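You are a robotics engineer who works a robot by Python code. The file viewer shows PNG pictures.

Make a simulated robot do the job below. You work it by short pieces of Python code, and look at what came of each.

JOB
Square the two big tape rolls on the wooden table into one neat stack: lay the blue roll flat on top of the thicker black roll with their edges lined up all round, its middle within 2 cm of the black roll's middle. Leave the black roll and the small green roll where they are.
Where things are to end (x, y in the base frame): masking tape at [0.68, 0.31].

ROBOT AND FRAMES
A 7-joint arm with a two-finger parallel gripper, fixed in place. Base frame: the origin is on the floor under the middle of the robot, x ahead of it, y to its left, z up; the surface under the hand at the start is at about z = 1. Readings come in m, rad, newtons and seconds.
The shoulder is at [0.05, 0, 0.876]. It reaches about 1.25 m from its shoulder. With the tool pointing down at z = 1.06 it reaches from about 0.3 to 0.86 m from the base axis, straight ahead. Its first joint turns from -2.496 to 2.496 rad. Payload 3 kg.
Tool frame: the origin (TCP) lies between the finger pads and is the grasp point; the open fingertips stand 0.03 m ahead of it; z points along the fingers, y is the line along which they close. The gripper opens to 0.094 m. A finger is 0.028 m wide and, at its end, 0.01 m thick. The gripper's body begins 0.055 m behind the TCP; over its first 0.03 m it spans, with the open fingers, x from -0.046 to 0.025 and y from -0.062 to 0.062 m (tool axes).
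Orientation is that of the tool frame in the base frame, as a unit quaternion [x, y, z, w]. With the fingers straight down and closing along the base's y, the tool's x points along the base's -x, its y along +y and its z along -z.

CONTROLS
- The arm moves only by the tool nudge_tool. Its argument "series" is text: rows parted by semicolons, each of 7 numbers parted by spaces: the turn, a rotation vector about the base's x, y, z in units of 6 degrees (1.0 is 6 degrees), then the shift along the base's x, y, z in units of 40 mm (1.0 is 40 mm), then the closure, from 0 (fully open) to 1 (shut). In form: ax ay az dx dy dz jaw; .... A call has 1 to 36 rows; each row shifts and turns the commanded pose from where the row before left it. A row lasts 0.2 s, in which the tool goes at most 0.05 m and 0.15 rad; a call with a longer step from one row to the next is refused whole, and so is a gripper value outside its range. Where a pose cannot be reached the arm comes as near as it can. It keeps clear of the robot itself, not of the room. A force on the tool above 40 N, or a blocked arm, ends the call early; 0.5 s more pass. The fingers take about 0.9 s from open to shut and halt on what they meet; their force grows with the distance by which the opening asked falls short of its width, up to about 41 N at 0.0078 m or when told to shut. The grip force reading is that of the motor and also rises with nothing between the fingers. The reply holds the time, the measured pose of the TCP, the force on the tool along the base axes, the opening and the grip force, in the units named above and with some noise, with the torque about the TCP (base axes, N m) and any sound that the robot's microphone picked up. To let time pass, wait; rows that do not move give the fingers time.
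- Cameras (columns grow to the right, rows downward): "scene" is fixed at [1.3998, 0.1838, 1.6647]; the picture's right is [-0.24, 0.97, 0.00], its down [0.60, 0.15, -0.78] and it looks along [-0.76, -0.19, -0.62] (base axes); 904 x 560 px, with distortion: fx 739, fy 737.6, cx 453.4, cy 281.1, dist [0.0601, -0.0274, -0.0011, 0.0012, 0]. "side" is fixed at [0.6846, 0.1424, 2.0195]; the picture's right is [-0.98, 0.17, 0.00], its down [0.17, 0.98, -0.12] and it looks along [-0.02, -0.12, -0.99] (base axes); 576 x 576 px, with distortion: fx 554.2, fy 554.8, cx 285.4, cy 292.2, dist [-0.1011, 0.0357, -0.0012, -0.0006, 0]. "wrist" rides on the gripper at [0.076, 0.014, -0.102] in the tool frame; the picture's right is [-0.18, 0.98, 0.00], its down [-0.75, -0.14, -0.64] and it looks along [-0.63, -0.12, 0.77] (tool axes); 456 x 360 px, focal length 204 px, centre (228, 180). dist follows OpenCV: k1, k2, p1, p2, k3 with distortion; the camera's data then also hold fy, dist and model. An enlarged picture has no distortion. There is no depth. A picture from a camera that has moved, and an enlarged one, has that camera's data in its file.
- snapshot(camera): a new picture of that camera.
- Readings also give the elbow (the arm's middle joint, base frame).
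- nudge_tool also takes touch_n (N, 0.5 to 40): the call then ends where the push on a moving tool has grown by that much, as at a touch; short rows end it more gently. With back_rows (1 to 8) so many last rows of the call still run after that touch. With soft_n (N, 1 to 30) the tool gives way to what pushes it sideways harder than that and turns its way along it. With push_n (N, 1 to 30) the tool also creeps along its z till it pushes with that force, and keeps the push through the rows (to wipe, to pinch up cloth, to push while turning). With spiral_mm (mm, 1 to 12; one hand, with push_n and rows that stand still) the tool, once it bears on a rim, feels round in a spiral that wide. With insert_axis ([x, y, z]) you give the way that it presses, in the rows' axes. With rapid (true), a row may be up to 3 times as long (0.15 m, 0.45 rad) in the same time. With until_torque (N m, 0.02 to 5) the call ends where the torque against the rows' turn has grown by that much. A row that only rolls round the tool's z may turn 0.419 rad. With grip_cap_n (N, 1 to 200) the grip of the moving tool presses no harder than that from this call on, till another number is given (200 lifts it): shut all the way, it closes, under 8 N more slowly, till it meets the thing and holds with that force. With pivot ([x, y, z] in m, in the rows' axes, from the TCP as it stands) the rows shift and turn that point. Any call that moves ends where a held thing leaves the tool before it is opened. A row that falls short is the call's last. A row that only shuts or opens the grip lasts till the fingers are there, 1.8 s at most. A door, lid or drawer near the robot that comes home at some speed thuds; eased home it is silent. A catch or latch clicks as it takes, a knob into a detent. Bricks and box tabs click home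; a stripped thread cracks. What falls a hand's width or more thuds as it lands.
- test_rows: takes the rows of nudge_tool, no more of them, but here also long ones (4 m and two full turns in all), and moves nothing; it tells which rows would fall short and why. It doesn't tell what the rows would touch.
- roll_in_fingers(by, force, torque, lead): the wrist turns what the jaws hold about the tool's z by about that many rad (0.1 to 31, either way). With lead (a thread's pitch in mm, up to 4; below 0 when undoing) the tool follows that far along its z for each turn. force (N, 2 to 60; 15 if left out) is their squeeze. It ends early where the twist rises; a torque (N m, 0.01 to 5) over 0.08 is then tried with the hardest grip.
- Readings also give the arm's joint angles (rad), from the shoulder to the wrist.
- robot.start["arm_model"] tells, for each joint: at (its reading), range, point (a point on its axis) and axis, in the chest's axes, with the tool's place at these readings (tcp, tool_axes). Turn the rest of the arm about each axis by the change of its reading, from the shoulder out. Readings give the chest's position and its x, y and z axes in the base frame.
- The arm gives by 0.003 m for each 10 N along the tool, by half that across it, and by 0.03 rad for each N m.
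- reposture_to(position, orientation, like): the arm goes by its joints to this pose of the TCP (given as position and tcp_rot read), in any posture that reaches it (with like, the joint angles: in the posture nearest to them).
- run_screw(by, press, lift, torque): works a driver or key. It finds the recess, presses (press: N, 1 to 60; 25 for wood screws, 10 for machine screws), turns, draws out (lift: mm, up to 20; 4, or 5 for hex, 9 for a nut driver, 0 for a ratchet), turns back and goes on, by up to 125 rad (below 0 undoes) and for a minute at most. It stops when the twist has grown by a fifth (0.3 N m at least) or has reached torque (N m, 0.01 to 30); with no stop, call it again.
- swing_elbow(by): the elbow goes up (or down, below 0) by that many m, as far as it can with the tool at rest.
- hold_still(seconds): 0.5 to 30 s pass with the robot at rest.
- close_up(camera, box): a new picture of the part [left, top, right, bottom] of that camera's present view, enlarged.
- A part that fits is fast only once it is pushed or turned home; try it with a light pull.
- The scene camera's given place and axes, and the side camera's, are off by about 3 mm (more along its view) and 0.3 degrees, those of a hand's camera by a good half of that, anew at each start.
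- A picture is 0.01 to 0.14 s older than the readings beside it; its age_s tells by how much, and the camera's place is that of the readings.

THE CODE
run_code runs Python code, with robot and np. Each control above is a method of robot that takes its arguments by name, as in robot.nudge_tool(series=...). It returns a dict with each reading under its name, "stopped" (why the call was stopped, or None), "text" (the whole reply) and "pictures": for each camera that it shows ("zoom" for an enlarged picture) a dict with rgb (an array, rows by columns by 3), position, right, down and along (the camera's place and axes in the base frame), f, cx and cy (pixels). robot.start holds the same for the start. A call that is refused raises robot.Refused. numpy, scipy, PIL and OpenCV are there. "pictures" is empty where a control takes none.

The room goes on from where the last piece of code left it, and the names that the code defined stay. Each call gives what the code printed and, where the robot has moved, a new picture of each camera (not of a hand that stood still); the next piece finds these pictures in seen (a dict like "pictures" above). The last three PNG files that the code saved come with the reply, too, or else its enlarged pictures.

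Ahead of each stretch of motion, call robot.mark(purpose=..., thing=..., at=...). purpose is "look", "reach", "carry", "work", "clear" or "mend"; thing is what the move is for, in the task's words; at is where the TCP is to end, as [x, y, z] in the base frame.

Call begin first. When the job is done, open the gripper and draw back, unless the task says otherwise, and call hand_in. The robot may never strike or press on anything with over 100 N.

Request:
begin()

```text
The code runs in /workdir/runs/start0.
time_s: 0.0
position: [0.5043, 0.2167, 1.2209]
tcp_rot: [0.0, 1.0, 0.0, 0.0]
force: [0.5, 0.2, 0.2]
torque: [0.01, 0.0, -0.01]
finger_gap: 0.0942
grasp_force: 0.0
joint angles: [-0.349, 0.061, -0.065, 0.335, 0.127, 0.539, 0.379]
elbow: [0.2592, 0.12, 1.5169]
chest position: [0.0001, 0.0004, 0.9616]
chest axes: [[1.0, 0.0, -0.0001], [0.0, 1.0, 0.0], [0.0001, 0.0, 1.0]]
at 0 s; pictures: scene, wrist, side
```

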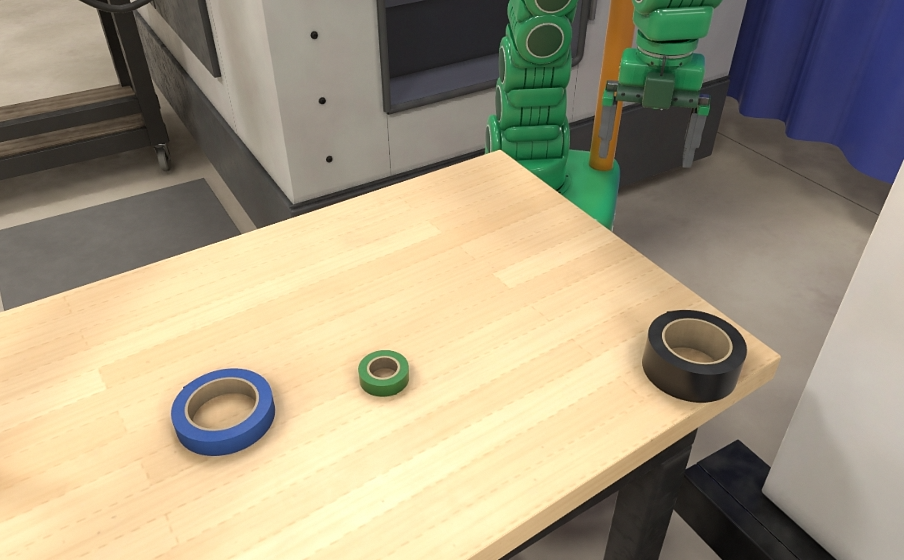

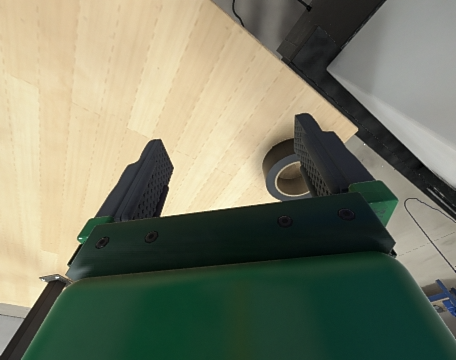

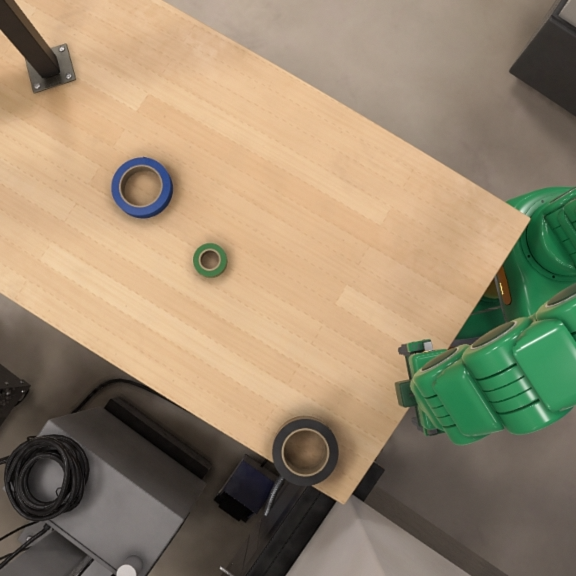

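```python
from PIL import Image
print(robot.start.keys())
for k,v in robot.start['pictures'].items():
    print(k,{a:b for a,b in v.items() if a!='rgb'})
print(robot.start['arm_model'])
Z={}
for name,cam,box in [('sb','scene',[160,350,290,470]),('sk','scene',[630,295,760,415]),('tb','side',[95,140,191,236]),('tk','side',[258,404,354,500])]:
    r=robot.close_up(camera=cam,box=box)
    Z[name]=r['pictures']['zoom']
    print(name,Z[name]['rgb'].shape,{a:b for a,b in Z[name].items() if a!='rgb'})
im=[Image.fromarray(Z[n]['rgb']) for n in Z]
im[0].save('sb.png');im[1].save('sk.png')
w=Image.new('RGB',(im[2].width+im[3].width,im[2].height));w.paste(im[2],(0,0));w.paste(im[3],(im[2].width,0));w.save('t.png')
```

```text
dict_keys(['stopped', 'text', 'time_s', 'position', 'tcp_rot', 'force', 'torque', 'finger_gap', 'grasp_force', 'joint angles', 'elbow', 'chest position', 'chest axes', 'pictures', 'arm_model'])
scene {'position': array([1.3998, 0.1838, 1.6647]), 'right': array([-0.2416,  0.9704,  0.    ]), 'down': array([ 0.6044,  0.1505, -0.7823]), 'along': array([-0.7591, -0.189 , -0.6229]), 'f': 739.0, 'cx': 453.4, 'cy': 281.1, 'fy': 737.6, 'dist': array([ 0.0601, -0.0274, -0.0011,  0.0012,  0.    ]), 'model': 'radial', 'age_s': 0.025}
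wrist {'position': array([0.4275, 0.2311, 1.3238]), 'right': array([ 0.1845,  0.9829, -0.0014]), 'down': array([ 0.7542, -0.1407,  0.6413]), 'along': array([ 0.6302, -0.1193, -0.7672]), 'f': 203.8, 'cx': 228.0, 'cy': 180.0, 'age_s': 0.029}
side {'position': array([0.6846, 0.1424, 2.0195]), 'right': array([-0.9846,  0.175 ,  0.    ]), 'down': array([ 0.1738,  0.9777, -0.1176]), 'along': array([-0.0206, -0.1158, -0.9931]), 'f': 554.2, 'cx': 285.4, 'cy': 292.2, 'fy': 554.8, 'dist': array([-0.1011,  0.0357, -0.0012, -0.0006,  0.    ]), 'model': 'radial', 'age_s': 0.045}
{'at': [-0.34959, 0.06091, -0.06493, 0.3351, 0.12776, 0.53913, 0.37926], 'range': [[-2.46091, 2.46091], [-0.41888, 0.64577], [-0.62832, 0.62832], [-0.29671, 0.64577], [-2.86234, 2.86234], [-0.68068, 0.68068], [-3.00197, 3.00197]], 'point': [[0.05, 0.0, -0.0848], [0.064, 0.0051, 0.1631], [0.09, 0.0202, 0.3239], [0.259, 0.1186, 0.5576], [0.335, 0.1488, 0.5614], [0.505, 0.2166, 0.4555], [0.505, 0.2166, 0.3955]], 'axis': [[0.0001, 0.0, -1.0], [-1.0274, 2.8186, 0.0001], [1.8478, 0.6736, -0.3633], [-1.4468, 3.6943, -0.509], [0.928, 0.3697, 0.0458], [-1.1104, 2.7869, 0.0001], [-0.0005, -0.0002, -1.0]], 'slides': [False, False, False, False, False, False, False], 'tcp': [0.5049, 0.2166, 0.2605], 'tool_axes': [[-1.0, 0.0001, 0.0005], [0.0001, 1.0, -0.0002], [-0.0005, -0.0002, -1.0]]}
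sb (564, 904, 3) {'position': array([1.3998, 0.1838, 1.6647]), 'right': array([-0.2416,  0.9704,  0.    ]), 'down': array([ 0.6044,  0.1505, -0.7823]), 'along': array([-0.7591, -0.189 , -0.6229]), 'f': 3481.4, 'cx': 1521.0, 'cy': -323.2, 'age_s': 0.025}
sk (564, 904, 3) {'position': array([1.3998, 0.1838, 1.6647]), 'right': array([-0.2416,  0.9704,  0.    ]), 'down': array([ 0.6044,  0.1505, -0.7823]), 'along': array([-0.7591, -0.189 , -0.6229]), 'f': 3486.1, 'cx': -677.6, 'cy': -65.7, 'age_s': 0.025}
tb (576, 576, 3) {'position': array([0.6846, 0.1424, 2.0195]), 'right': array([-0.9846,  0.175 ,  0.    ]), 'down': array([ 0.1738,  0.9777, -0.1176]), 'along': array([-0.0206, -0.1158, -0.9931]), 'f': 3225.6, 'cx': 1127.4, 'cy': 901.7, 'age_s': 0.045}
tk (576, 576, 3) {'position': array([0.6846, 0.1424, 2.0195]), 'right': array([-0.9846,  0.175 ,  0.    ]), 'down': array([ 0.1738,  0.9777, -0.1176]), 'along': array([-0.0206, -0.1158, -0.9931]), 'f': 3228.4, 'cx': 165.6, 'cy': -654.2, 'age_s': 0.045}
at 0 s; pictures: sb.png, sk.png, t.png
```

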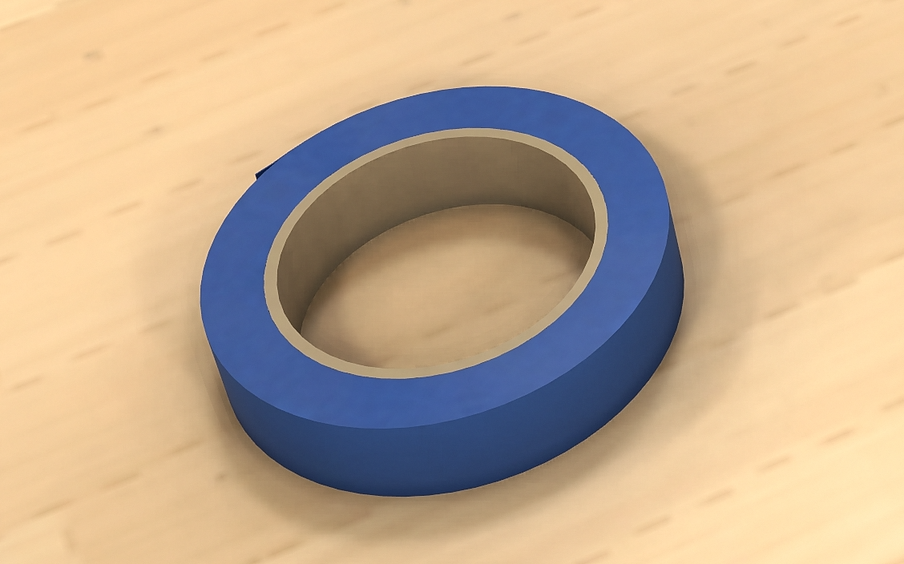

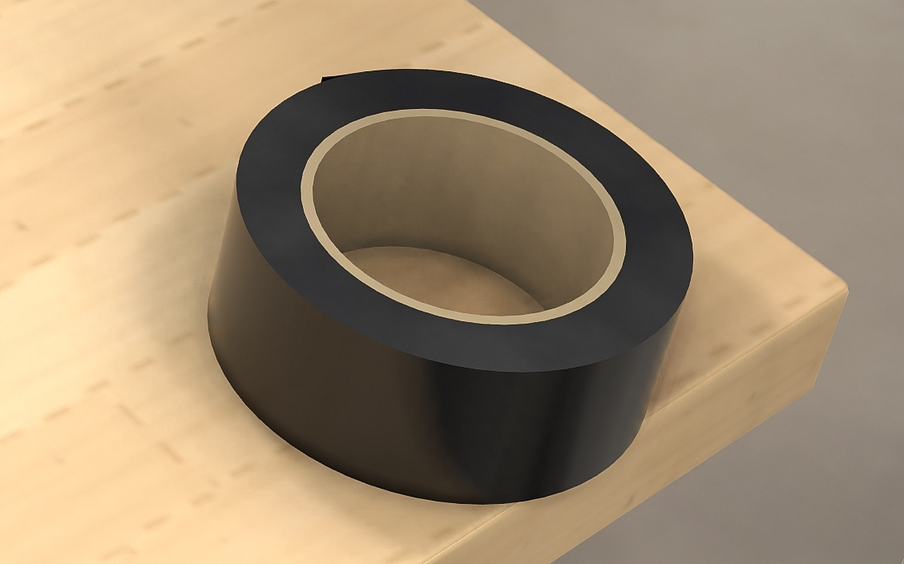

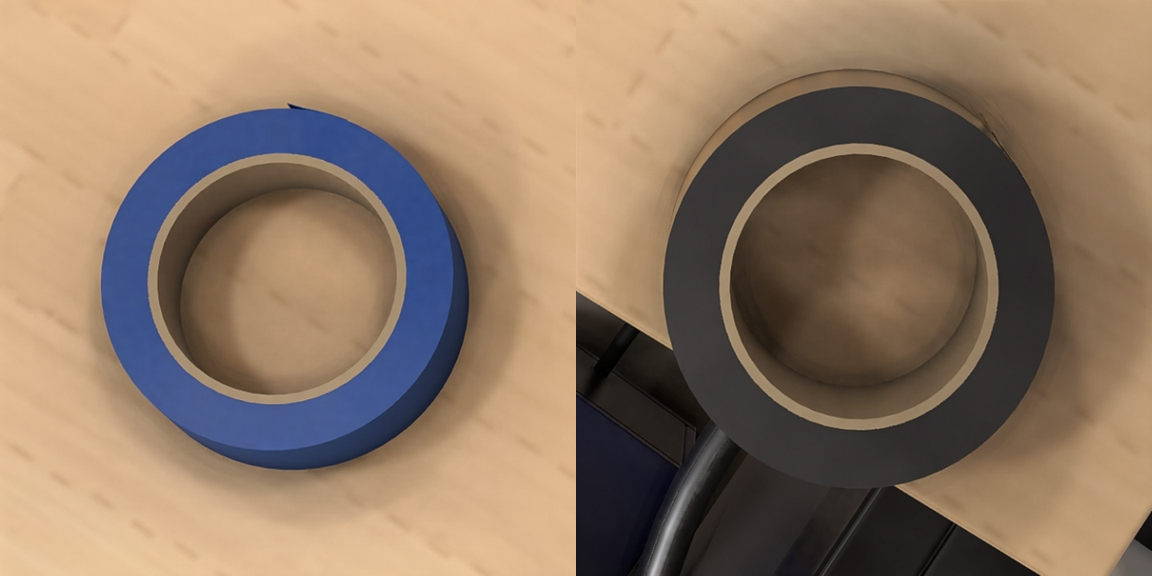

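```python
import cv2
from scipy.optimize import least_squares
from scipy.ndimage import map_coordinates, gaussian_filter
def proj(c,P):
    d=np.atleast_2d(P)-c['position']
    z=d@c['along']
    return np.c_[c['cx']+c['f']*(d@c['right'])/z, c['cy']+c['f']*(d@c['down'])/z]
def back(c,uv,z):
    uv=np.atleast_2d(uv).astype(float)
    d=c['along']+np.outer((uv[:,0]-c['cx'])/c['f'],c['right'])+np.outer((uv[:,1]-c['cy'])/c['f'],c['down'])
    t=(z-c['position'][2])/d[:,2]
    return c['position']+d*t[:,None]
def ell_pts(pts):
    return cv2.fitEllipse(np.array(pts,np.float32))
def refine(c,pts,w=6,n=180,keep=None):
    (cx,cy),(a,b),an=ell_pts(pts);an=np.radians(an)
    R=np.array([[np.cos(an),-np.sin(an)],[np.sin(an),np.cos(an)]])
    t=np.linspace(0,2*np.pi,n,endpoint=False)
    P=np.c_[a/2*np.cos(t),b/2*np.sin(t)]@R.T+[cx,cy]
    N=np.c_[np.cos(t)/a,np.sin(t)/b]@R.T;N/=np.linalg.norm(N,axis=1)[:,None]
    im=gaussian_filter(c['rgb'].astype(float),(0.8,0.8,0))
    s=np.arange(-w,w+.01,.25);out=[]
    for p,nn in zip(P,N):
        q=p+s[:,None]*nn
        v=np.stack([map_coordinates(im[...,k],[q[:,1],q[:,0]],order=1) for k in range(3)],1)
        g=np.linalg.norm(np.gradient(v,axis=0),axis=1)
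        out.append(q[g.argmax()])
    return np.array(out)
E={}
E['sb_core']=refine(Z['sb'],[(264,285),(470,128),(607,215),(390,378),(300,205),(560,315),(570,153),(290,343)],w=5)
E['sb_out']=refine(Z['sb'],[(201,295),(480,86),(670,212),(380,428),(300,143),(600,343),(620,125),(240,386)])
E['sk_core']=refine(Z['sk'],[(301,188),(425,109),(626,242),(505,324),(340,130),(600,295),(560,152),(370,287)],w=5)
E['sk_out']=refine(Z['sk'],[(237,185),(410,69),(693,258),(525,372),(290,97),(650,340),(600,128),(320,307)])
E['tb_core']=refine(Z['tb'],[(148,278),(278,153),(406,278),(278,404),(186,190),(368,368)],w=5)
E['tb_out']=refine(Z['tb'],[(101,280),(278,108),(454,278),(278,450),(153,158),(402,400)])
E['tk_core']=refine(Z['tk'],[(144,286),(283,143),(423,286),(283,430),(184,186),(382,388)],w=5)
E['tk_out']=refine(Z['tk'],[(88,286),(283,86),(479,286),(283,488),(144,146),(422,429)])
def fitroll(a,b,p0):
    def res(p):
        o=[]
        for n in (a,b):
            for k,r in (('_core',p[3]),('_out',p[4])):
                Q=back(Z[n],E[n+k],p[2]);o.append(np.hypot(Q[:,0]-p[0],Q[:,1]-p[1])-r)
        return np.concatenate(o)
    s=least_squares(res,p0,loss='soft_l1',f_scale=0.0003)
    return s.x,np.median(abs(s.fun))
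print('blue',fitroll('sb','tb',[.9,-.2,1.03,.04,.055]))
print('black',fitroll('sk','tk',[.68,.31,1.05,.04,.055]))
def circ(Q):
    s=least_squares(lambda p:np.hypot(Q[:,0]-p[0],Q[:,1]-p[1])-p[2],[*Q[:,:2].mean(0),.05],loss='soft_l1',f_scale=.0003);return s.x
B=fitroll('sb','tb',[.9,-.2,1.03,.04,.055])[0];K=fitroll('sk','tk',[.68,.31,1.05,.04,.055])[0]
for n,p in (('sb',B),('tb',B),('sk',K),('tk',K)):
    print(n,circ(back(Z[n],E[n+'_core'],p[2])).round(4),circ(back(Z[n],E[n+'_out'],p[2])).round(4))
for n,p,pts in (('sb',B,[(400,496),(300,474),(500,480),(600,428),(660,360)]),('sk',K,[(485,504),(400,492),(300,448),(240,392),(580,486)])):
    c=circ(back(Z[n],E[n+'_out'],p[2]))
    s=least_squares(lambda z:np.hypot(*(back(Z[n],pts,z[0])[:,:2]-c[:2]).T)-c[2],[p[2]-.03]);print(n,'bottom',s.x,s.fun.round(4))
print('inner blue',back(Z['tb'],[(158,278),(397,278)],B[2]))
```

```text
blue (array([ 0.89652482, -0.21910239,  1.01760808,  0.04131708,  0.05636691]), np.float64(0.0007630172668424869))
black (array([0.67923771, 0.31049686, 1.03952312, 0.04121678, 0.05787416]), np.float64(0.0007572922199911465))
sb [ 0.8962 -0.218   0.0413] [ 0.8962 -0.218   0.0563]
tb [ 0.8968 -0.2201  0.0414] [ 0.8967 -0.2201  0.0564]
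sk [0.6793 0.3116 0.0412] [0.6793 0.3116 0.0578]
tk [0.6792 0.3094 0.0412] [0.6792 0.3095 0.0579]
sb bottom [0.99267904] [ 0.     -0.0003  0.0001  0.0002 -0.0002]
sk bottom [0.99170407] [ 0.0005 -0.0001 -0.0004 -0.0008  0.0009]
inner blue [[ 0.93415295 -0.22665549  1.01760808]
 [ 0.85882871 -0.21326757  1.01760808]]
at 0 s; pictures: none, as the robot has not moved
```

```python
from scipy.spatial.transform import Rotation as Rot
p0=np.array(robot.start['position']);R0=Rot.from_quat(robot.start['tcp_rot'])
Rd=Rot.from_quat([0,1,0,0])
def row(pa,Ra,pb,Rb,j):
    rv=np.degrees((Rb*Ra.inv()).as_rotvec())/6; d=(np.array(pb)-pa)/.04
    return ' '.join('%.4f'%v for v in [*rv,*d,j])
bc=np.array([.8965,-.2191]);kc=np.array([.6793,.3105]);rm=.047
for ang,yaw in [(166,76),(166,-104),(150,60),(135,45),(180,90),(180,-90),(200,-70)]:
    u=np.array([np.cos(np.radians(ang)),np.sin(np.radians(ang))])
    g=np.r_[bc+rm*u,1.026];Rg=Rot.from_euler('z',yaw,degrees=True)*Rd
    a=g+[0,0,.06]
    r=robot.test_rows(series=';'.join([row(p0,R0,a,Rg,.5),row(a,Rg,g,Rg,.5)]))
    print(ang,yaw,g.round(3),r['text'])
```

```text
166 76 [ 0.851 -0.208  1.026] would fall short: row 1, 2 (row 1: joint 6 at its end (1 is at the shoulder); short by 0.035 m and 0.087 rad; another posture of the arm reaches the last pose)
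166 -104 [ 0.851 -0.208  1.026] would fall short: row 1, 2 (row 1: joint 6 at its end (1 is at the shoulder); short by 0.036 m and 0.122 rad; another posture of the arm reaches the last pose)
150 60 [ 0.856 -0.196  1.026] would fall short: row 1, 2 (row 1: joint 6 at its end (1 is at the shoulder); short by 0.039 m and 0.07 rad; another posture of the arm reaches the last pose)
135 45 [ 0.863 -0.186  1.026] would fall short: row 1, 2 (row 1: joint 6 at its end (1 is at the shoulder); short by 0.046 m and 0.07 rad; another posture of the arm reaches the last pose)
180 90 [ 0.849 -0.219  1.026] would fall short: row 1, 2 (row 1: joint 6 at its end (1 is at the shoulder); short by 0.038 m and 0.105 rad; another posture of the arm reaches the last pose)
180 -90 [ 0.849 -0.219  1.026] would fall short: row 1, 2 (row 1: joint 6 at its end (1 is at the shoulder); short by 0.036 m and 0.105 rad; another posture of the arm reaches the last pose)
200 -70 [ 0.852 -0.235  1.026] would fall short: row 1, 2 (row 1: joint 6 at its end (1 is at the shoulder); short by 0.049 m and 0.105 rad; no clear posture reaches the last pose from here; it does with the tool turned by [0.244, -0.105, 0.0] rad about the base axes)
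at 0 s; pictures: scene, wrist, side
```

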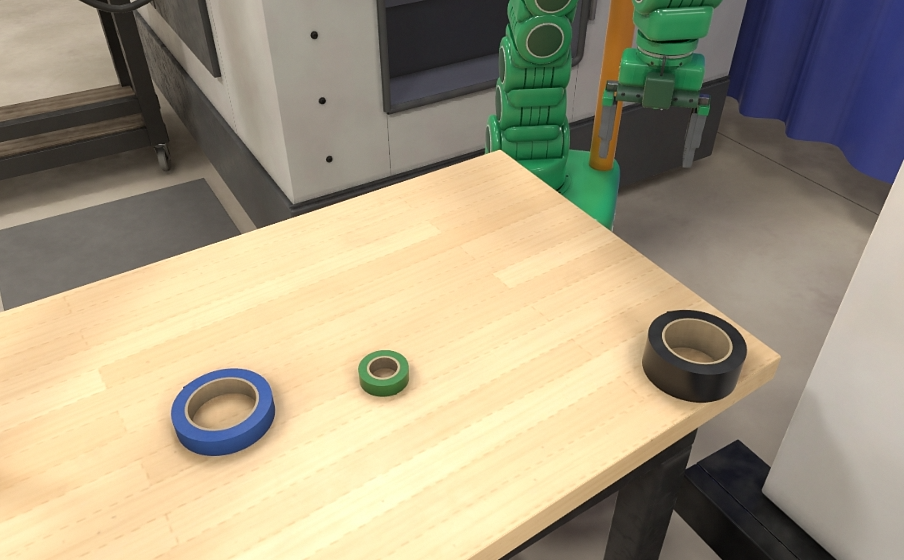

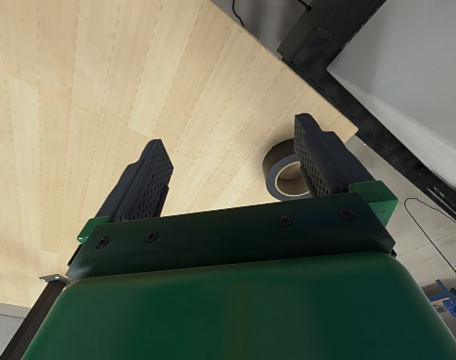

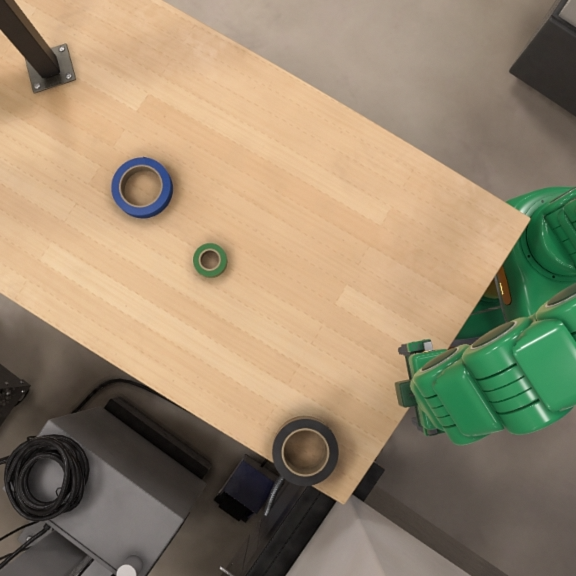

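```python
def pose(c,ang,lean,zb,tipclear=0.004):
    # wall point in direction ang from roll middle; tool y along that direction; lean about it, fingers point outward
    a=np.radians(ang);l=np.radians(lean)
    u=np.array([np.cos(a),np.sin(a),0]);t=np.array([np.sin(a),-np.cos(a),0])
    R=Rot.from_rotvec(-l*u)*Rot.from_euler('z',ang-90,degrees=True)*Rd
    z=R.apply([0,0,1])
    tipz=zb+tipclear+0.014*np.sin(l)
    tip=np.r_[c,tipz]+rm*u
    tip=tip+t*np.tan(l)*(zb+.025-tipz)/2
    return tip-0.03*z,R
for ang in (80,95,110,125):
  for lean in (12,16,20,25):
    g,Rg=pose(bc,ang,lean,.992)
    a=g+[0,0,.06]
    r=robot.test_rows(series=';'.join([row(p0,R0,a,Rg,.5),row(a,Rg,g,Rg,.5)]))
    print(ang,lean,g.round(3),Rg.apply([0,0,1]).round(2),r['text'][:150])
```

```text
80 12 [ 0.9   -0.172  1.028] [ 0.2  -0.04 -0.98] every row is in reach
80 16 [ 0.899 -0.172  1.029] [ 0.27 -0.05 -0.96] every row is in reach
80 20 [ 0.897 -0.172  1.029] [ 0.34 -0.06 -0.94] every row is in reach
80 25 [ 0.896 -0.171  1.029] [ 0.42 -0.07 -0.91] every row is in reach
95 12 [ 0.888 -0.173  1.028] [ 0.21  0.02 -0.98] every row is in reach
95 16 [ 0.887 -0.173  1.029] [ 0.27  0.02 -0.96] every row is in reach
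95 20 [ 0.885 -0.173  1.029] [ 0.34  0.03 -0.94] every row is in reach
95 25 [ 0.883 -0.173  1.029] [ 0.42  0.04 -0.91] every row is in reach
110 12 [ 0.876 -0.176  1.028] [ 0.2   0.07 -0.98] every row is in reach
110 16 [ 0.875 -0.177  1.029] [ 0.26  0.09 -0.96] every row is in reach
110 20 [ 0.874 -0.177  1.029] [ 0.32  0.12 -0.94] every row is in reach
110 25 [ 0.872 -0.178  1.029] [ 0.4   0.14 -0.91] every row is in reach
125 12 [ 0.866 -0.183  1.028] [ 0.17  0.12 -0.98] every row is in reach
125 16 [ 0.865 -0.184  1.029] [ 0.23  0.16 -0.96] every row is in reach
125 20 [ 0.864 -0.185  1.029] [ 0.28  0.2  -0.94] every row is in reach
125 25 [ 0.862 -0.186  1.029] [ 0.35  0.24 -0.91] every row is in reach
at 0 s; pictures: scene, wrist, side
```

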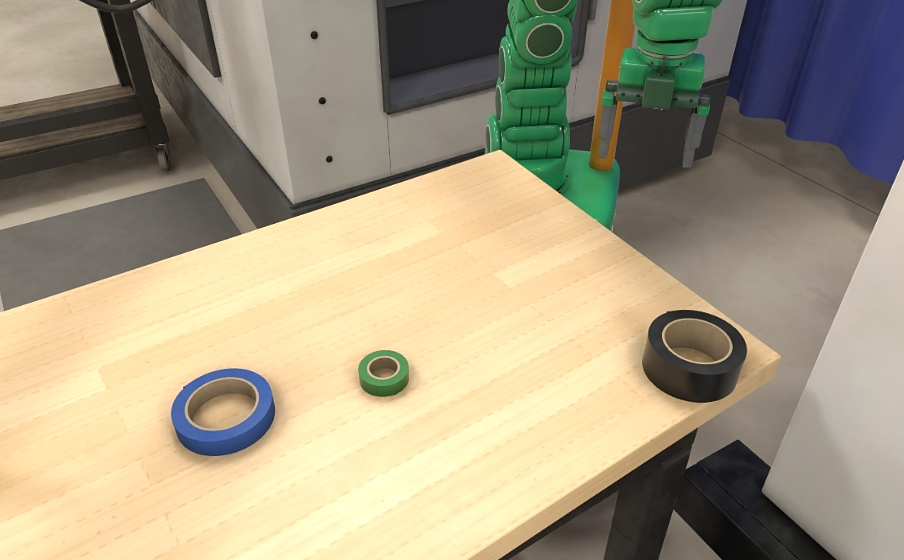

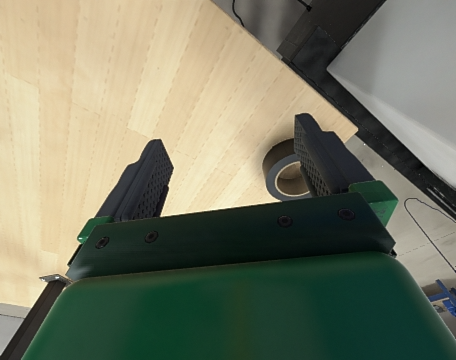

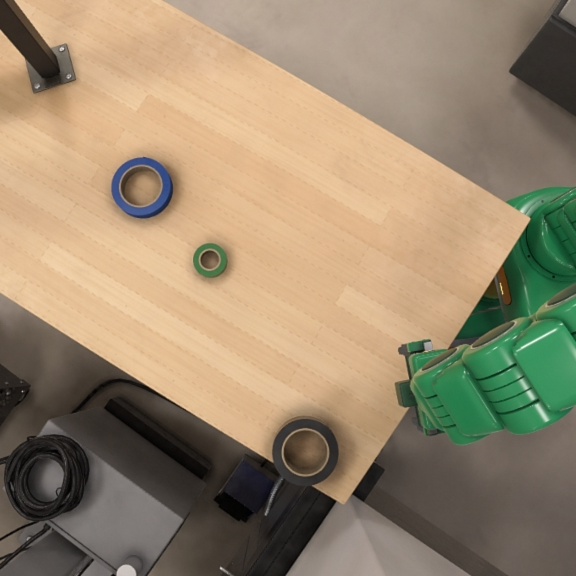

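```python
from scipy.spatial.transform import Slerp
rm=.046
def bez(P,s):
    P=[np.array(p,float) for p in P]
    while len(P)>1:P=[(1-s)*a+s*b for a,b in zip(P,P[1:])]
    return P[0]
def path(P,Ra,Rb,n,j0,j1,rot=(0,1)):
    S=np.linspace(0,1,400);C=np.array([bez(P,s) for s in S]);L=np.r_[0,np.cumsum(np.linalg.norm(np.diff(C,axis=0),axis=1))];L/=L[-1]
    sl=Slerp([0,1],Rot.concatenate([Ra,Rb]));rows=[];pp,Rp=C[0],Ra;pts=[]
    for i in range(1,n+1):
        f=(1-np.cos(np.pi*i/n))/2
        p=np.array([np.interp(f,L,C[:,k]) for k in range(3)])
        R=sl(np.clip((f-rot[0])/(rot[1]-rot[0]),0,1))
        rows.append(row(pp,Rp,p,R,j0+(j1-j0)*f));pts.append(p);pp,Rp=p,R
    print('max step',np.linalg.norm(np.diff(np.r_[[C[0]],pts],axis=0),axis=1).max().round(4))
    return rows
g,Rg=pose(bc,90,13,.992)
zt=Rg.apply([0,0,1]);pre=g-0.055*zt
pl,Rpl=pose(kc,115,13,1.040)
print(g,pre,pl)
t=robot.test_rows(series=';'.join([row(p0,R0,pre,Rg,.45),row(pre,Rg,g,Rg,.45),row(g,Rg,g+[0,0,.1],Rg,1),row(g+[0,0,.1],Rg,pl+[0,0,.06],Rpl,1),row(pl+[0,0,.06],Rpl,pl,Rpl,1),row(pl,Rpl,pl+[-.03,0,.12],Rpl,.5)]));print(t['text'])
rows=path([p0,p0*.4+pre*.6+[0,0,.05],pre-.09*zt,pre],R0,Rg,21,0,.45,rot=(0,.85))
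t2=robot.test_rows(series=';'.join(rows));print(t2['text'])
if 'every row' in t['text'] and 'every row' in t2['text']:
    robot.mark(purpose='reach',thing='blue roll',at=g.tolist())
    r=robot.nudge_tool(series=';'.join(rows));print(r['text'])
    for n,cam,box in [('a','scene',[130,270,350,470]),('b','side',[85,130,225,270])]:
        Z[n]=robot.close_up(camera=cam,box=box)['pictures']['zoom'];Image.fromarray(Z[n]['rgb']).save(n+'.png')
```

```text
[ 0.89181205 -0.1731      1.02838042] [ 0.87943974 -0.1731      1.08197077] [0.65561083 0.35020894 1.07638042]
would fall short: row 3 (row 3: joint 6 at its end (1 is at the shoulder); short by 0.017 m and 0.0 rad; another posture of the arm reaches the last pose)
max step 0.0432
every row is in reach
at 0 s; pictures: scene, wrist, side
```

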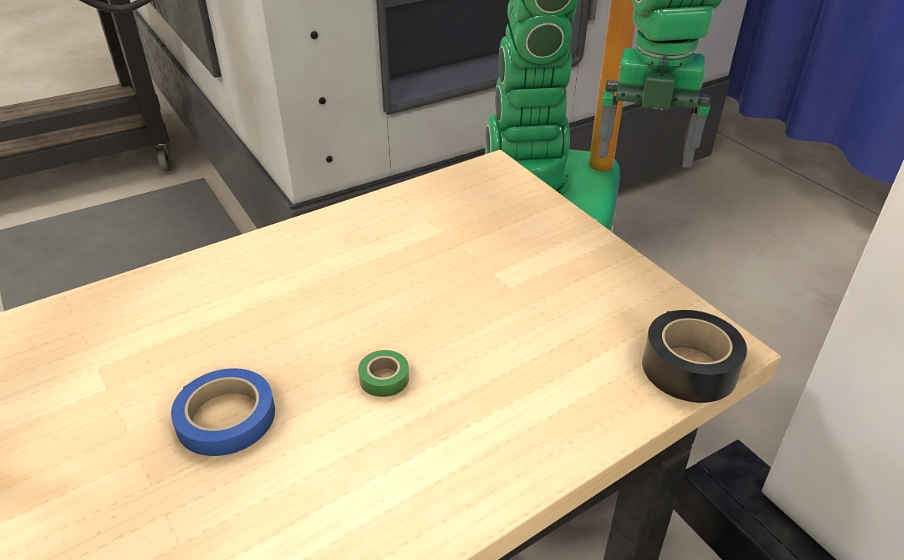

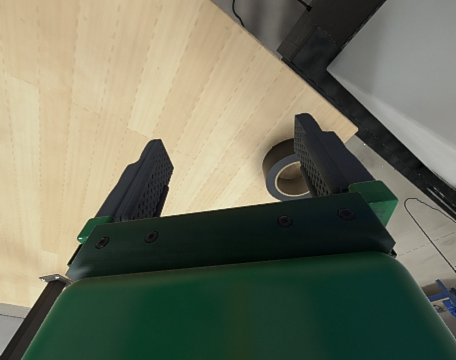

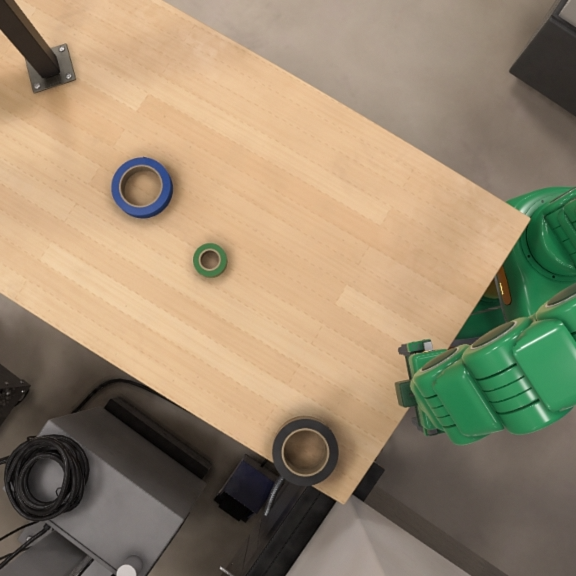

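```python
g,Rg=pose(bc,90,15,.992)
zt=Rg.apply([0,0,1]);pre=g-0.055*zt
pl,Rpl=pose(kc,115,15,1.040)
up=g+[-.02,0,.08]
t=robot.test_rows(series=';'.join([row(p0,R0,pre,Rg,.45),row(pre,Rg,g,Rg,.45),row(g,Rg,up,Rg,1),row(up,Rg,pl+[0,0,.06],Rpl,1),row(pl+[0,0,.06],Rpl,pl,Rpl,1),row(pl,Rpl,pl+[-.03,0,.12],Rpl,.5)]));print(t['text'])
rows=path([p0,p0*.4+pre*.6+[0,0,.05],pre-.09*zt,pre],R0,Rg,21,0,.45,rot=(0,.85))
t2=robot.test_rows(series=';'.join(rows));print(t2['text'])
if 'every row' in t['text'] and 'every row' in t2['text']:
    robot.mark(purpose='reach',thing='blue roll',at=g.tolist())
    r=robot.nudge_tool(series=';'.join(rows));print(r['text']);print(pre,Rg.as_quat())
    for n,cam,box in [('a','scene',[130,270,350,470]),('b','side',[85,130,225,270])]:
        Z[n]=robot.close_up(camera=cam,box=box)['pictures']['zoom'];Image.fromarray(Z[n]['rgb']).save(n+'.png')
```

```text
every row is in reach
max step 0.0431
every row is in reach
time_s: 4.8
position: [0.8773, -0.1733, 1.0825]
tcp_rot: [0.0, 0.992, -0.003, 0.13]
force: [0.2, -0.6, -0.3]
torque: [-0.03, 0.0, 0.01]
finger_gap: 0.052
grasp_force: 0.0
joint angles: [-0.026, 0.346, 0.157, 0.066, -0.094, 0.522, -0.276]
elbow: [0.5521, -0.1, 1.3116]
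joints allow a turn about the tool's z of: [3.316, -2.793]
chest position: [0.0001, 0.0004, 0.9616]
chest axes: [[1.0, 0.0, -0.0001], [0.0, 1.0, 0.0], [0.0001, 0.0, 1.0]]
[ 0.8768284  -0.1731      1.08172716] [ 0.00000000e+00  9.91444861e-01 -7.99242418e-18  1.30526192e-01]
at 5 s; pictures: scene, wrist, side, a.png, b.png
```

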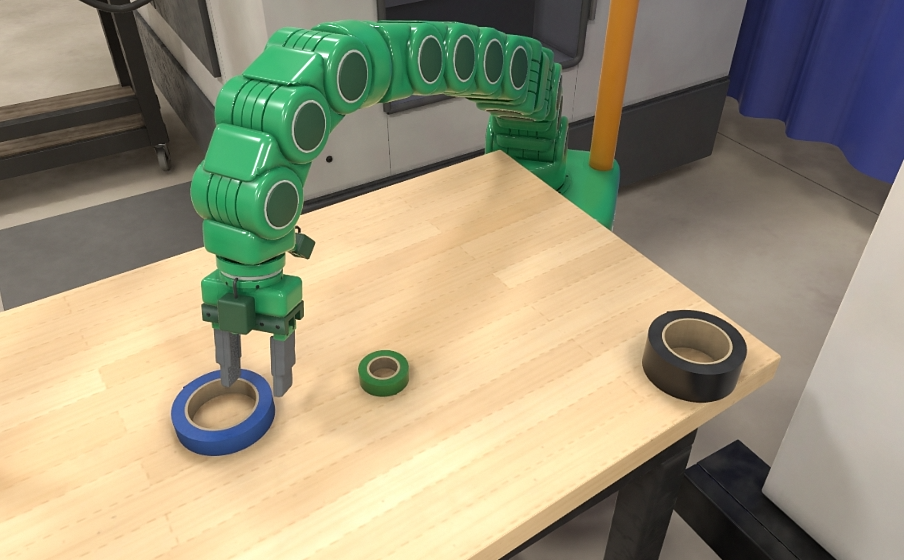

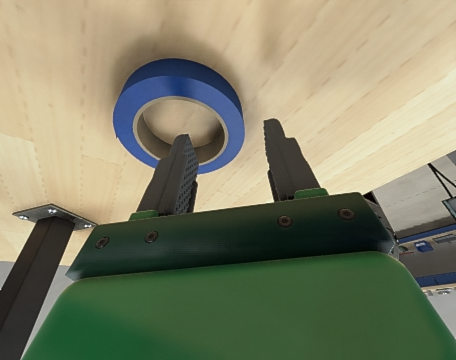

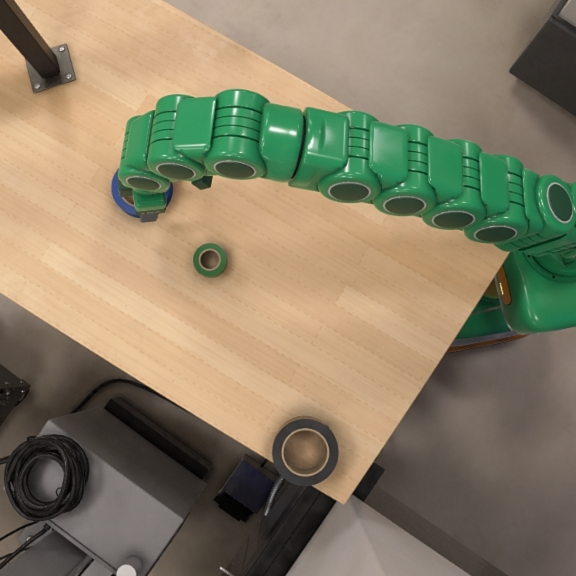

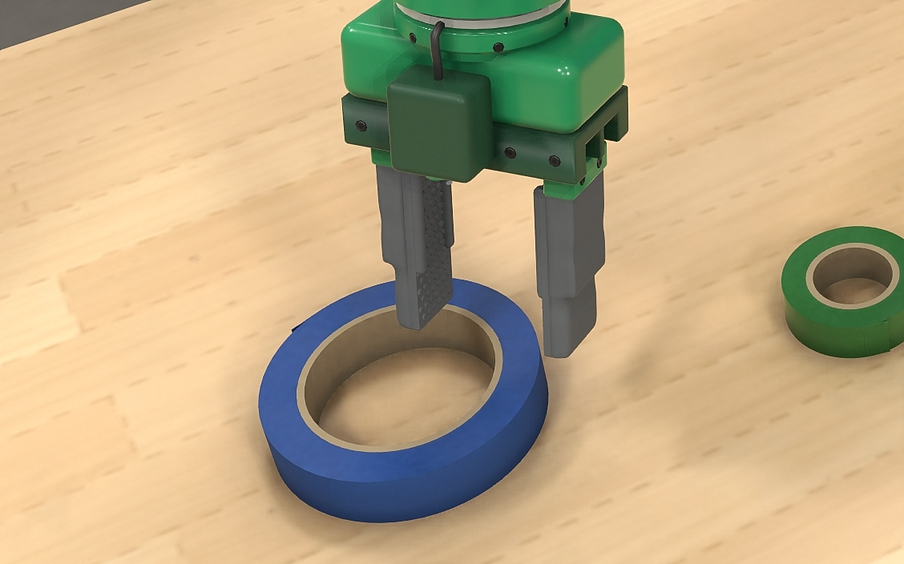

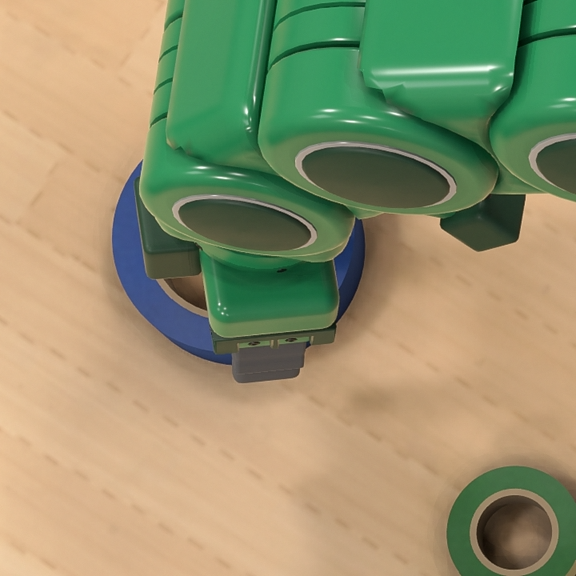

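```python
Z['w']=robot.close_up(camera='wrist',box=[90,45,300,195])['pictures']['zoom']
def draw(c,circles,pts=(),name='o.png'):
    im=c['rgb'].copy();t=np.linspace(0,2*np.pi,72,endpoint=False)
    for (x,y,z,rr) in circles:
        for q in proj(c,np.c_[x+rr*np.cos(t),y+rr*np.sin(t),np.full(72,z)]):cv2.circle(im,tuple(int(round(v)) for v in q),1,(255,0,0),-1)
    for P in pts:
        cv2.circle(im,tuple(int(round(v)) for v in proj(c,P)[0]),2,(255,255,0),-1)
    Image.fromarray(im).save(name)
p=np.array(r['position']);Rm=Rot.from_quat(r['tcp_rot'])
tips=[p+Rm.apply([sx*.014,sy*.026,.03]) for sx in(-1,0,1) for sy in(-1,1)]
cs=[(*bc,1.0176,.0564),(*bc,1.0176,.0413),(*bc,.9927,.0564)]
draw(Z['w'],cs,tips,'w.png');draw(Z['a'],cs,tips,'a.png');print(Z['w']['rgb'].shape)
```

```text
(360, 456, 3)
at 5 s; pictures: w.png, a.png
```

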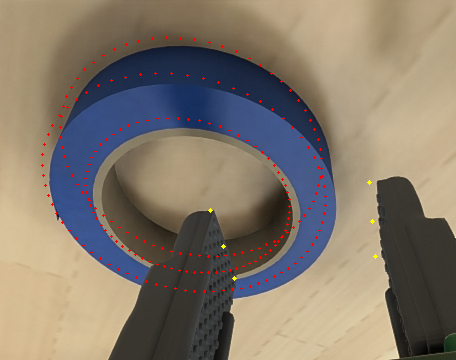

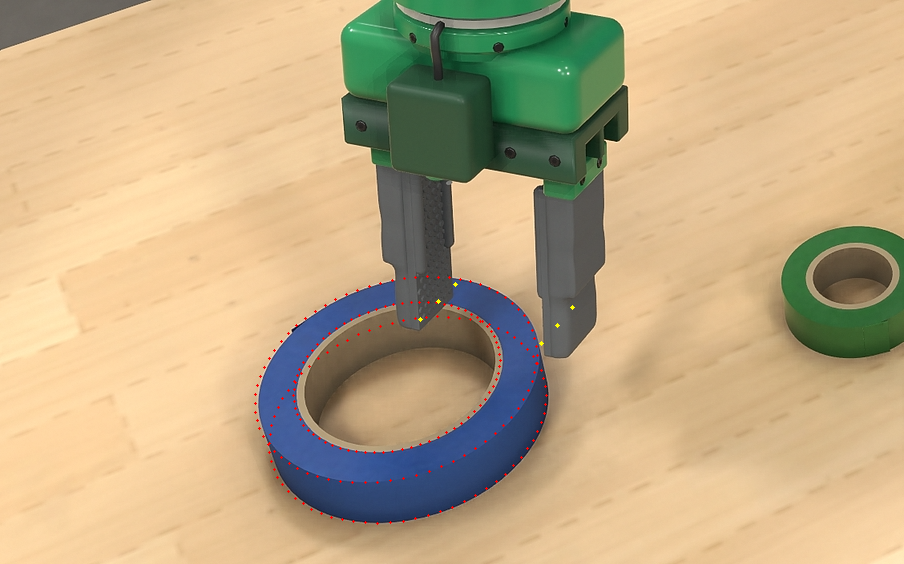

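```python
c=Z['w']
Po=refine(c,[(50,185),(185,84),(336,205),(280,283),(90,112),(290,125),(90,258)],w=4)
Pc=refine(c,[(93,195),(185,128),(300,210),(262,265),(125,143),(265,152),(125,250)],w=4)
ok=lambda P:P[~((P[:,1]>205)&(P[:,0]>115)&(P[:,0]<245))]
Po,Pc=ok(Po),ok(Pc)
def res(p):
    return np.r_[np.hypot(*(back(c,Po,p[2])[:,:2]-p[:2]).T)-.0564,np.hypot(*(back(c,Pc,p[2])[:,:2]-p[:2]).T)-.0413]
s=least_squares(res,[*bc,1.0176],loss='soft_l1',f_scale=.0003);print(s.x,np.median(abs(s.fun)))
W=s.x
draw(c,[(*W,.0564),(*W,.0413),(W[0],W[1],W[2]-.0245,.0564)],tips,'w.png')
# fixed-camera bias from the fingertips
a=Z['a']
for uv,P in (((418,330),p+Rm.apply([-.012,-.026,.03])),((546,355),p+Rm.apply([-.012,.026,.03]))):
    print(proj(a,P),uv,back(a,[uv],P[2])-P)
print(c['position'],p+Rm.apply([.076,.014,-.102]))
```

```text
[ 0.89762551 -0.21530988  1.02300577] 0.0001054382186822661
[[422.90222399 316.43526127]] (418, 330) [[0.00724588 0.0015739  0.        ]]
[[543.45276963 340.30008911]] (546, 355) [[0.00700791 0.00428674 0.        ]]
[ 0.7779 -0.1574  1.1622] [ 0.77759495 -0.15875296  1.1613878 ]
at 5 s; pictures: w.png
```

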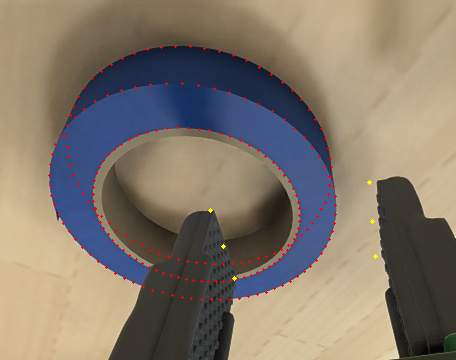

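```python
bc2=np.array([.897,-.2170]);ZT=.998
g,Rg=pose(bc2,90,15,ZT,tipclear=.003);print(g)
rows=path([pre,g],Rg,Rg,6,.45,.45)+['0 0 0 0 0 0 0.45','0 0 0 0 0 0 1']
robot.mark(purpose='reach',thing='blue roll',at=g.tolist())
r=robot.nudge_tool(series=';'.join(rows));print(r['text'])
Z['a']=robot.close_up(camera='scene',box=[140,320,320,470])['pictures']['zoom'];Image.fromarray(Z['a']['rgb']).save('a.png')
Z['w']=robot.close_up(camera='wrist',box=[70,30,300,220])['pictures']['zoom'];Image.fromarray(Z['w']['rgb']).save('w.png')
```

```text
[ 0.89169742 -0.171       1.03360124]
max step 0.0126
time_s: 6.8
position: [0.891, -0.17, 1.0344]
tcp_rot: [0.0, 0.992, -0.003, 0.13]
force: [0.3, -0.4, 0.5]
mean force: [0.37, 0.02, -0.13]
torque: [-0.06, -0.01, 0.03]
finger_gap: 0.0191
grasp_force: 41.2
joint angles: [-0.03, 0.361, 0.159, 0.079, -0.084, 0.492, -0.274]
elbow: [0.5713, -0.1, 1.2831]
joints allow a turn about the tool's z of: [3.316, -2.793]
chest position: [0.0001, 0.0004, 0.9616]
chest axes: [[1.0, 0.0, -0.0001], [0.0, 1.0, 0.0], [0.0001, 0.0, 1.0]]
at 7 s; pictures: scene, wrist, side, a.png, w.png
```

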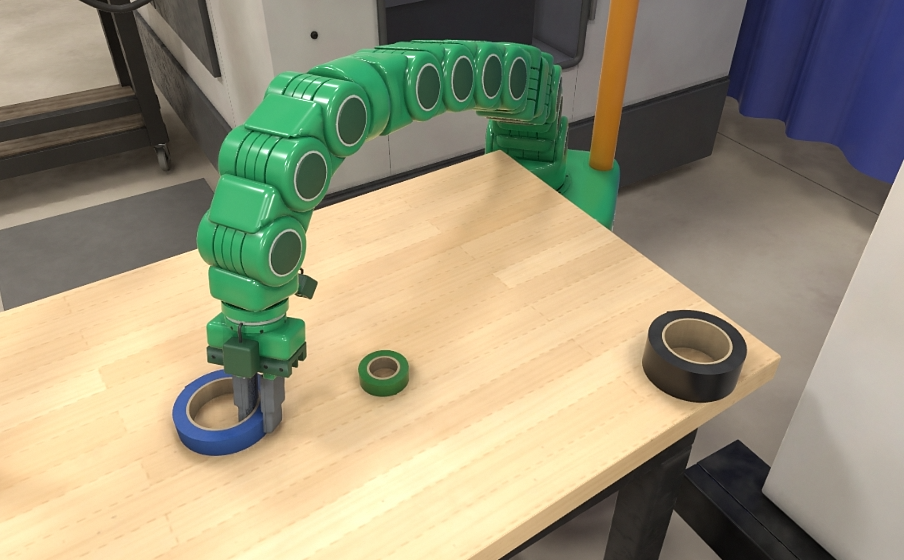

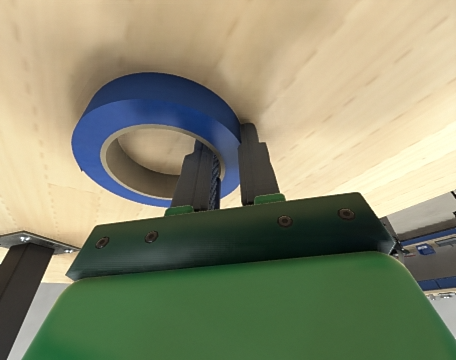

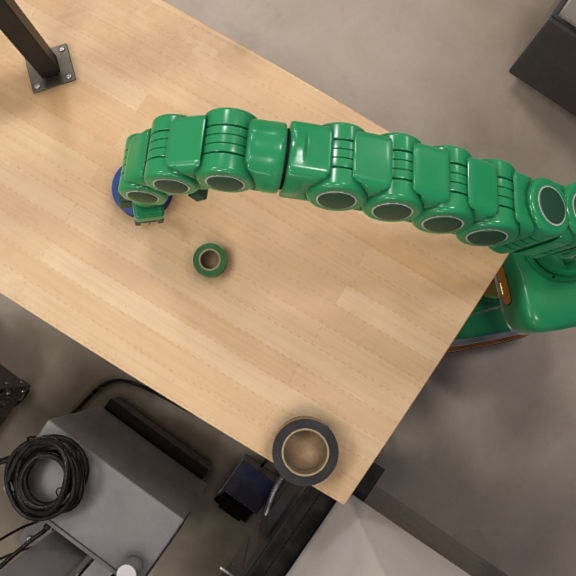

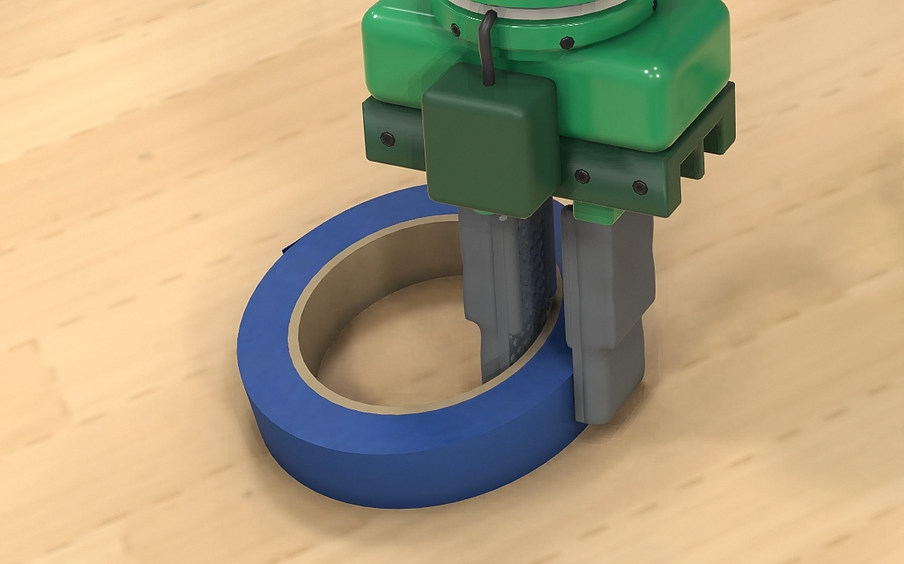

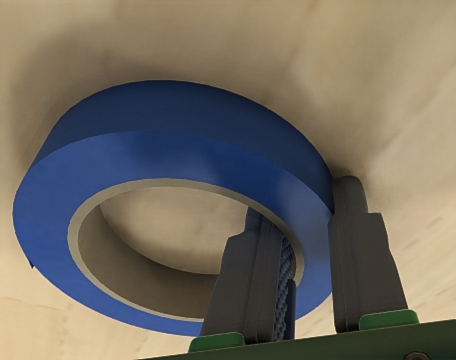

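```python
Wg=Z['w']
kc2=np.array([.680,.312]);ZK=ZT+.048
pl,Rpl=pose(kc2,115,15,ZK,tipclear=.003)
hov=pl+[0,0,.02]
rows=path([g,g+[-.005,0,.10],g+[-.06,.06,.13],hov+[.04,-.14,.07],hov+[0,0,.06],hov],Rg,Rpl,26,1,1,rot=(.1,.85))
t=robot.test_rows(series=';'.join(rows));print(t['text'])
if 'every row' in t['text']:
    robot.mark(purpose='carry',thing='blue roll',at=pl.tolist())
    r=robot.nudge_tool(series=';'.join(rows));print(r['text']);print(hov)
    Z['a']=robot.close_up(camera='scene',box=[625,250,785,410])['pictures']['zoom'];Image.fromarray(Z['a']['rgb']).save('a.png')
    Z['w']=robot.close_up(camera='wrist',box=[70,30,300,220])['pictures']['zoom'];Image.fromarray(Z['w']['rgb']).save('w.png')
    Z['b']=robot.close_up(camera='side',box=[258,404,354,500])['pictures']['zoom'];Image.fromarray(Z['b']['rgb']).save('b.png')
```

```text
max step 0.0391
every row is in reach
time_s: 10.7
position: [0.7233, 0.1754, 1.1573]
tcp_rot: [-0.164, 0.978, 0.02, 0.127]
force: [-0.1, 0.2, -0.6]
torque: [0.0, -0.02, 0.0]
finger_gap: 0.0
grasp_force: 32.2
joint angles: [-0.246, 0.169, -0.002, 0.274, 0.023, 0.426, -0.087]
elbow: [0.4079, 0.0883, 1.451]
joints allow a turn about the tool's z of: [3.142, -2.967]
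chest position: [0.0001, 0.0004, 0.9616]
chest axes: [[1.0, 0.0, -0.0001], [0.0, 1.0, -0.0001], [0.0001, 0.0001, 1.0]]
stopped in row 18: the held thing left the tool; the commanded pose is now the measured one
[0.65575379 0.35144919 1.10160124]
at 11 s; pictures: scene, wrist, side, a.png, w.png, b.png
```

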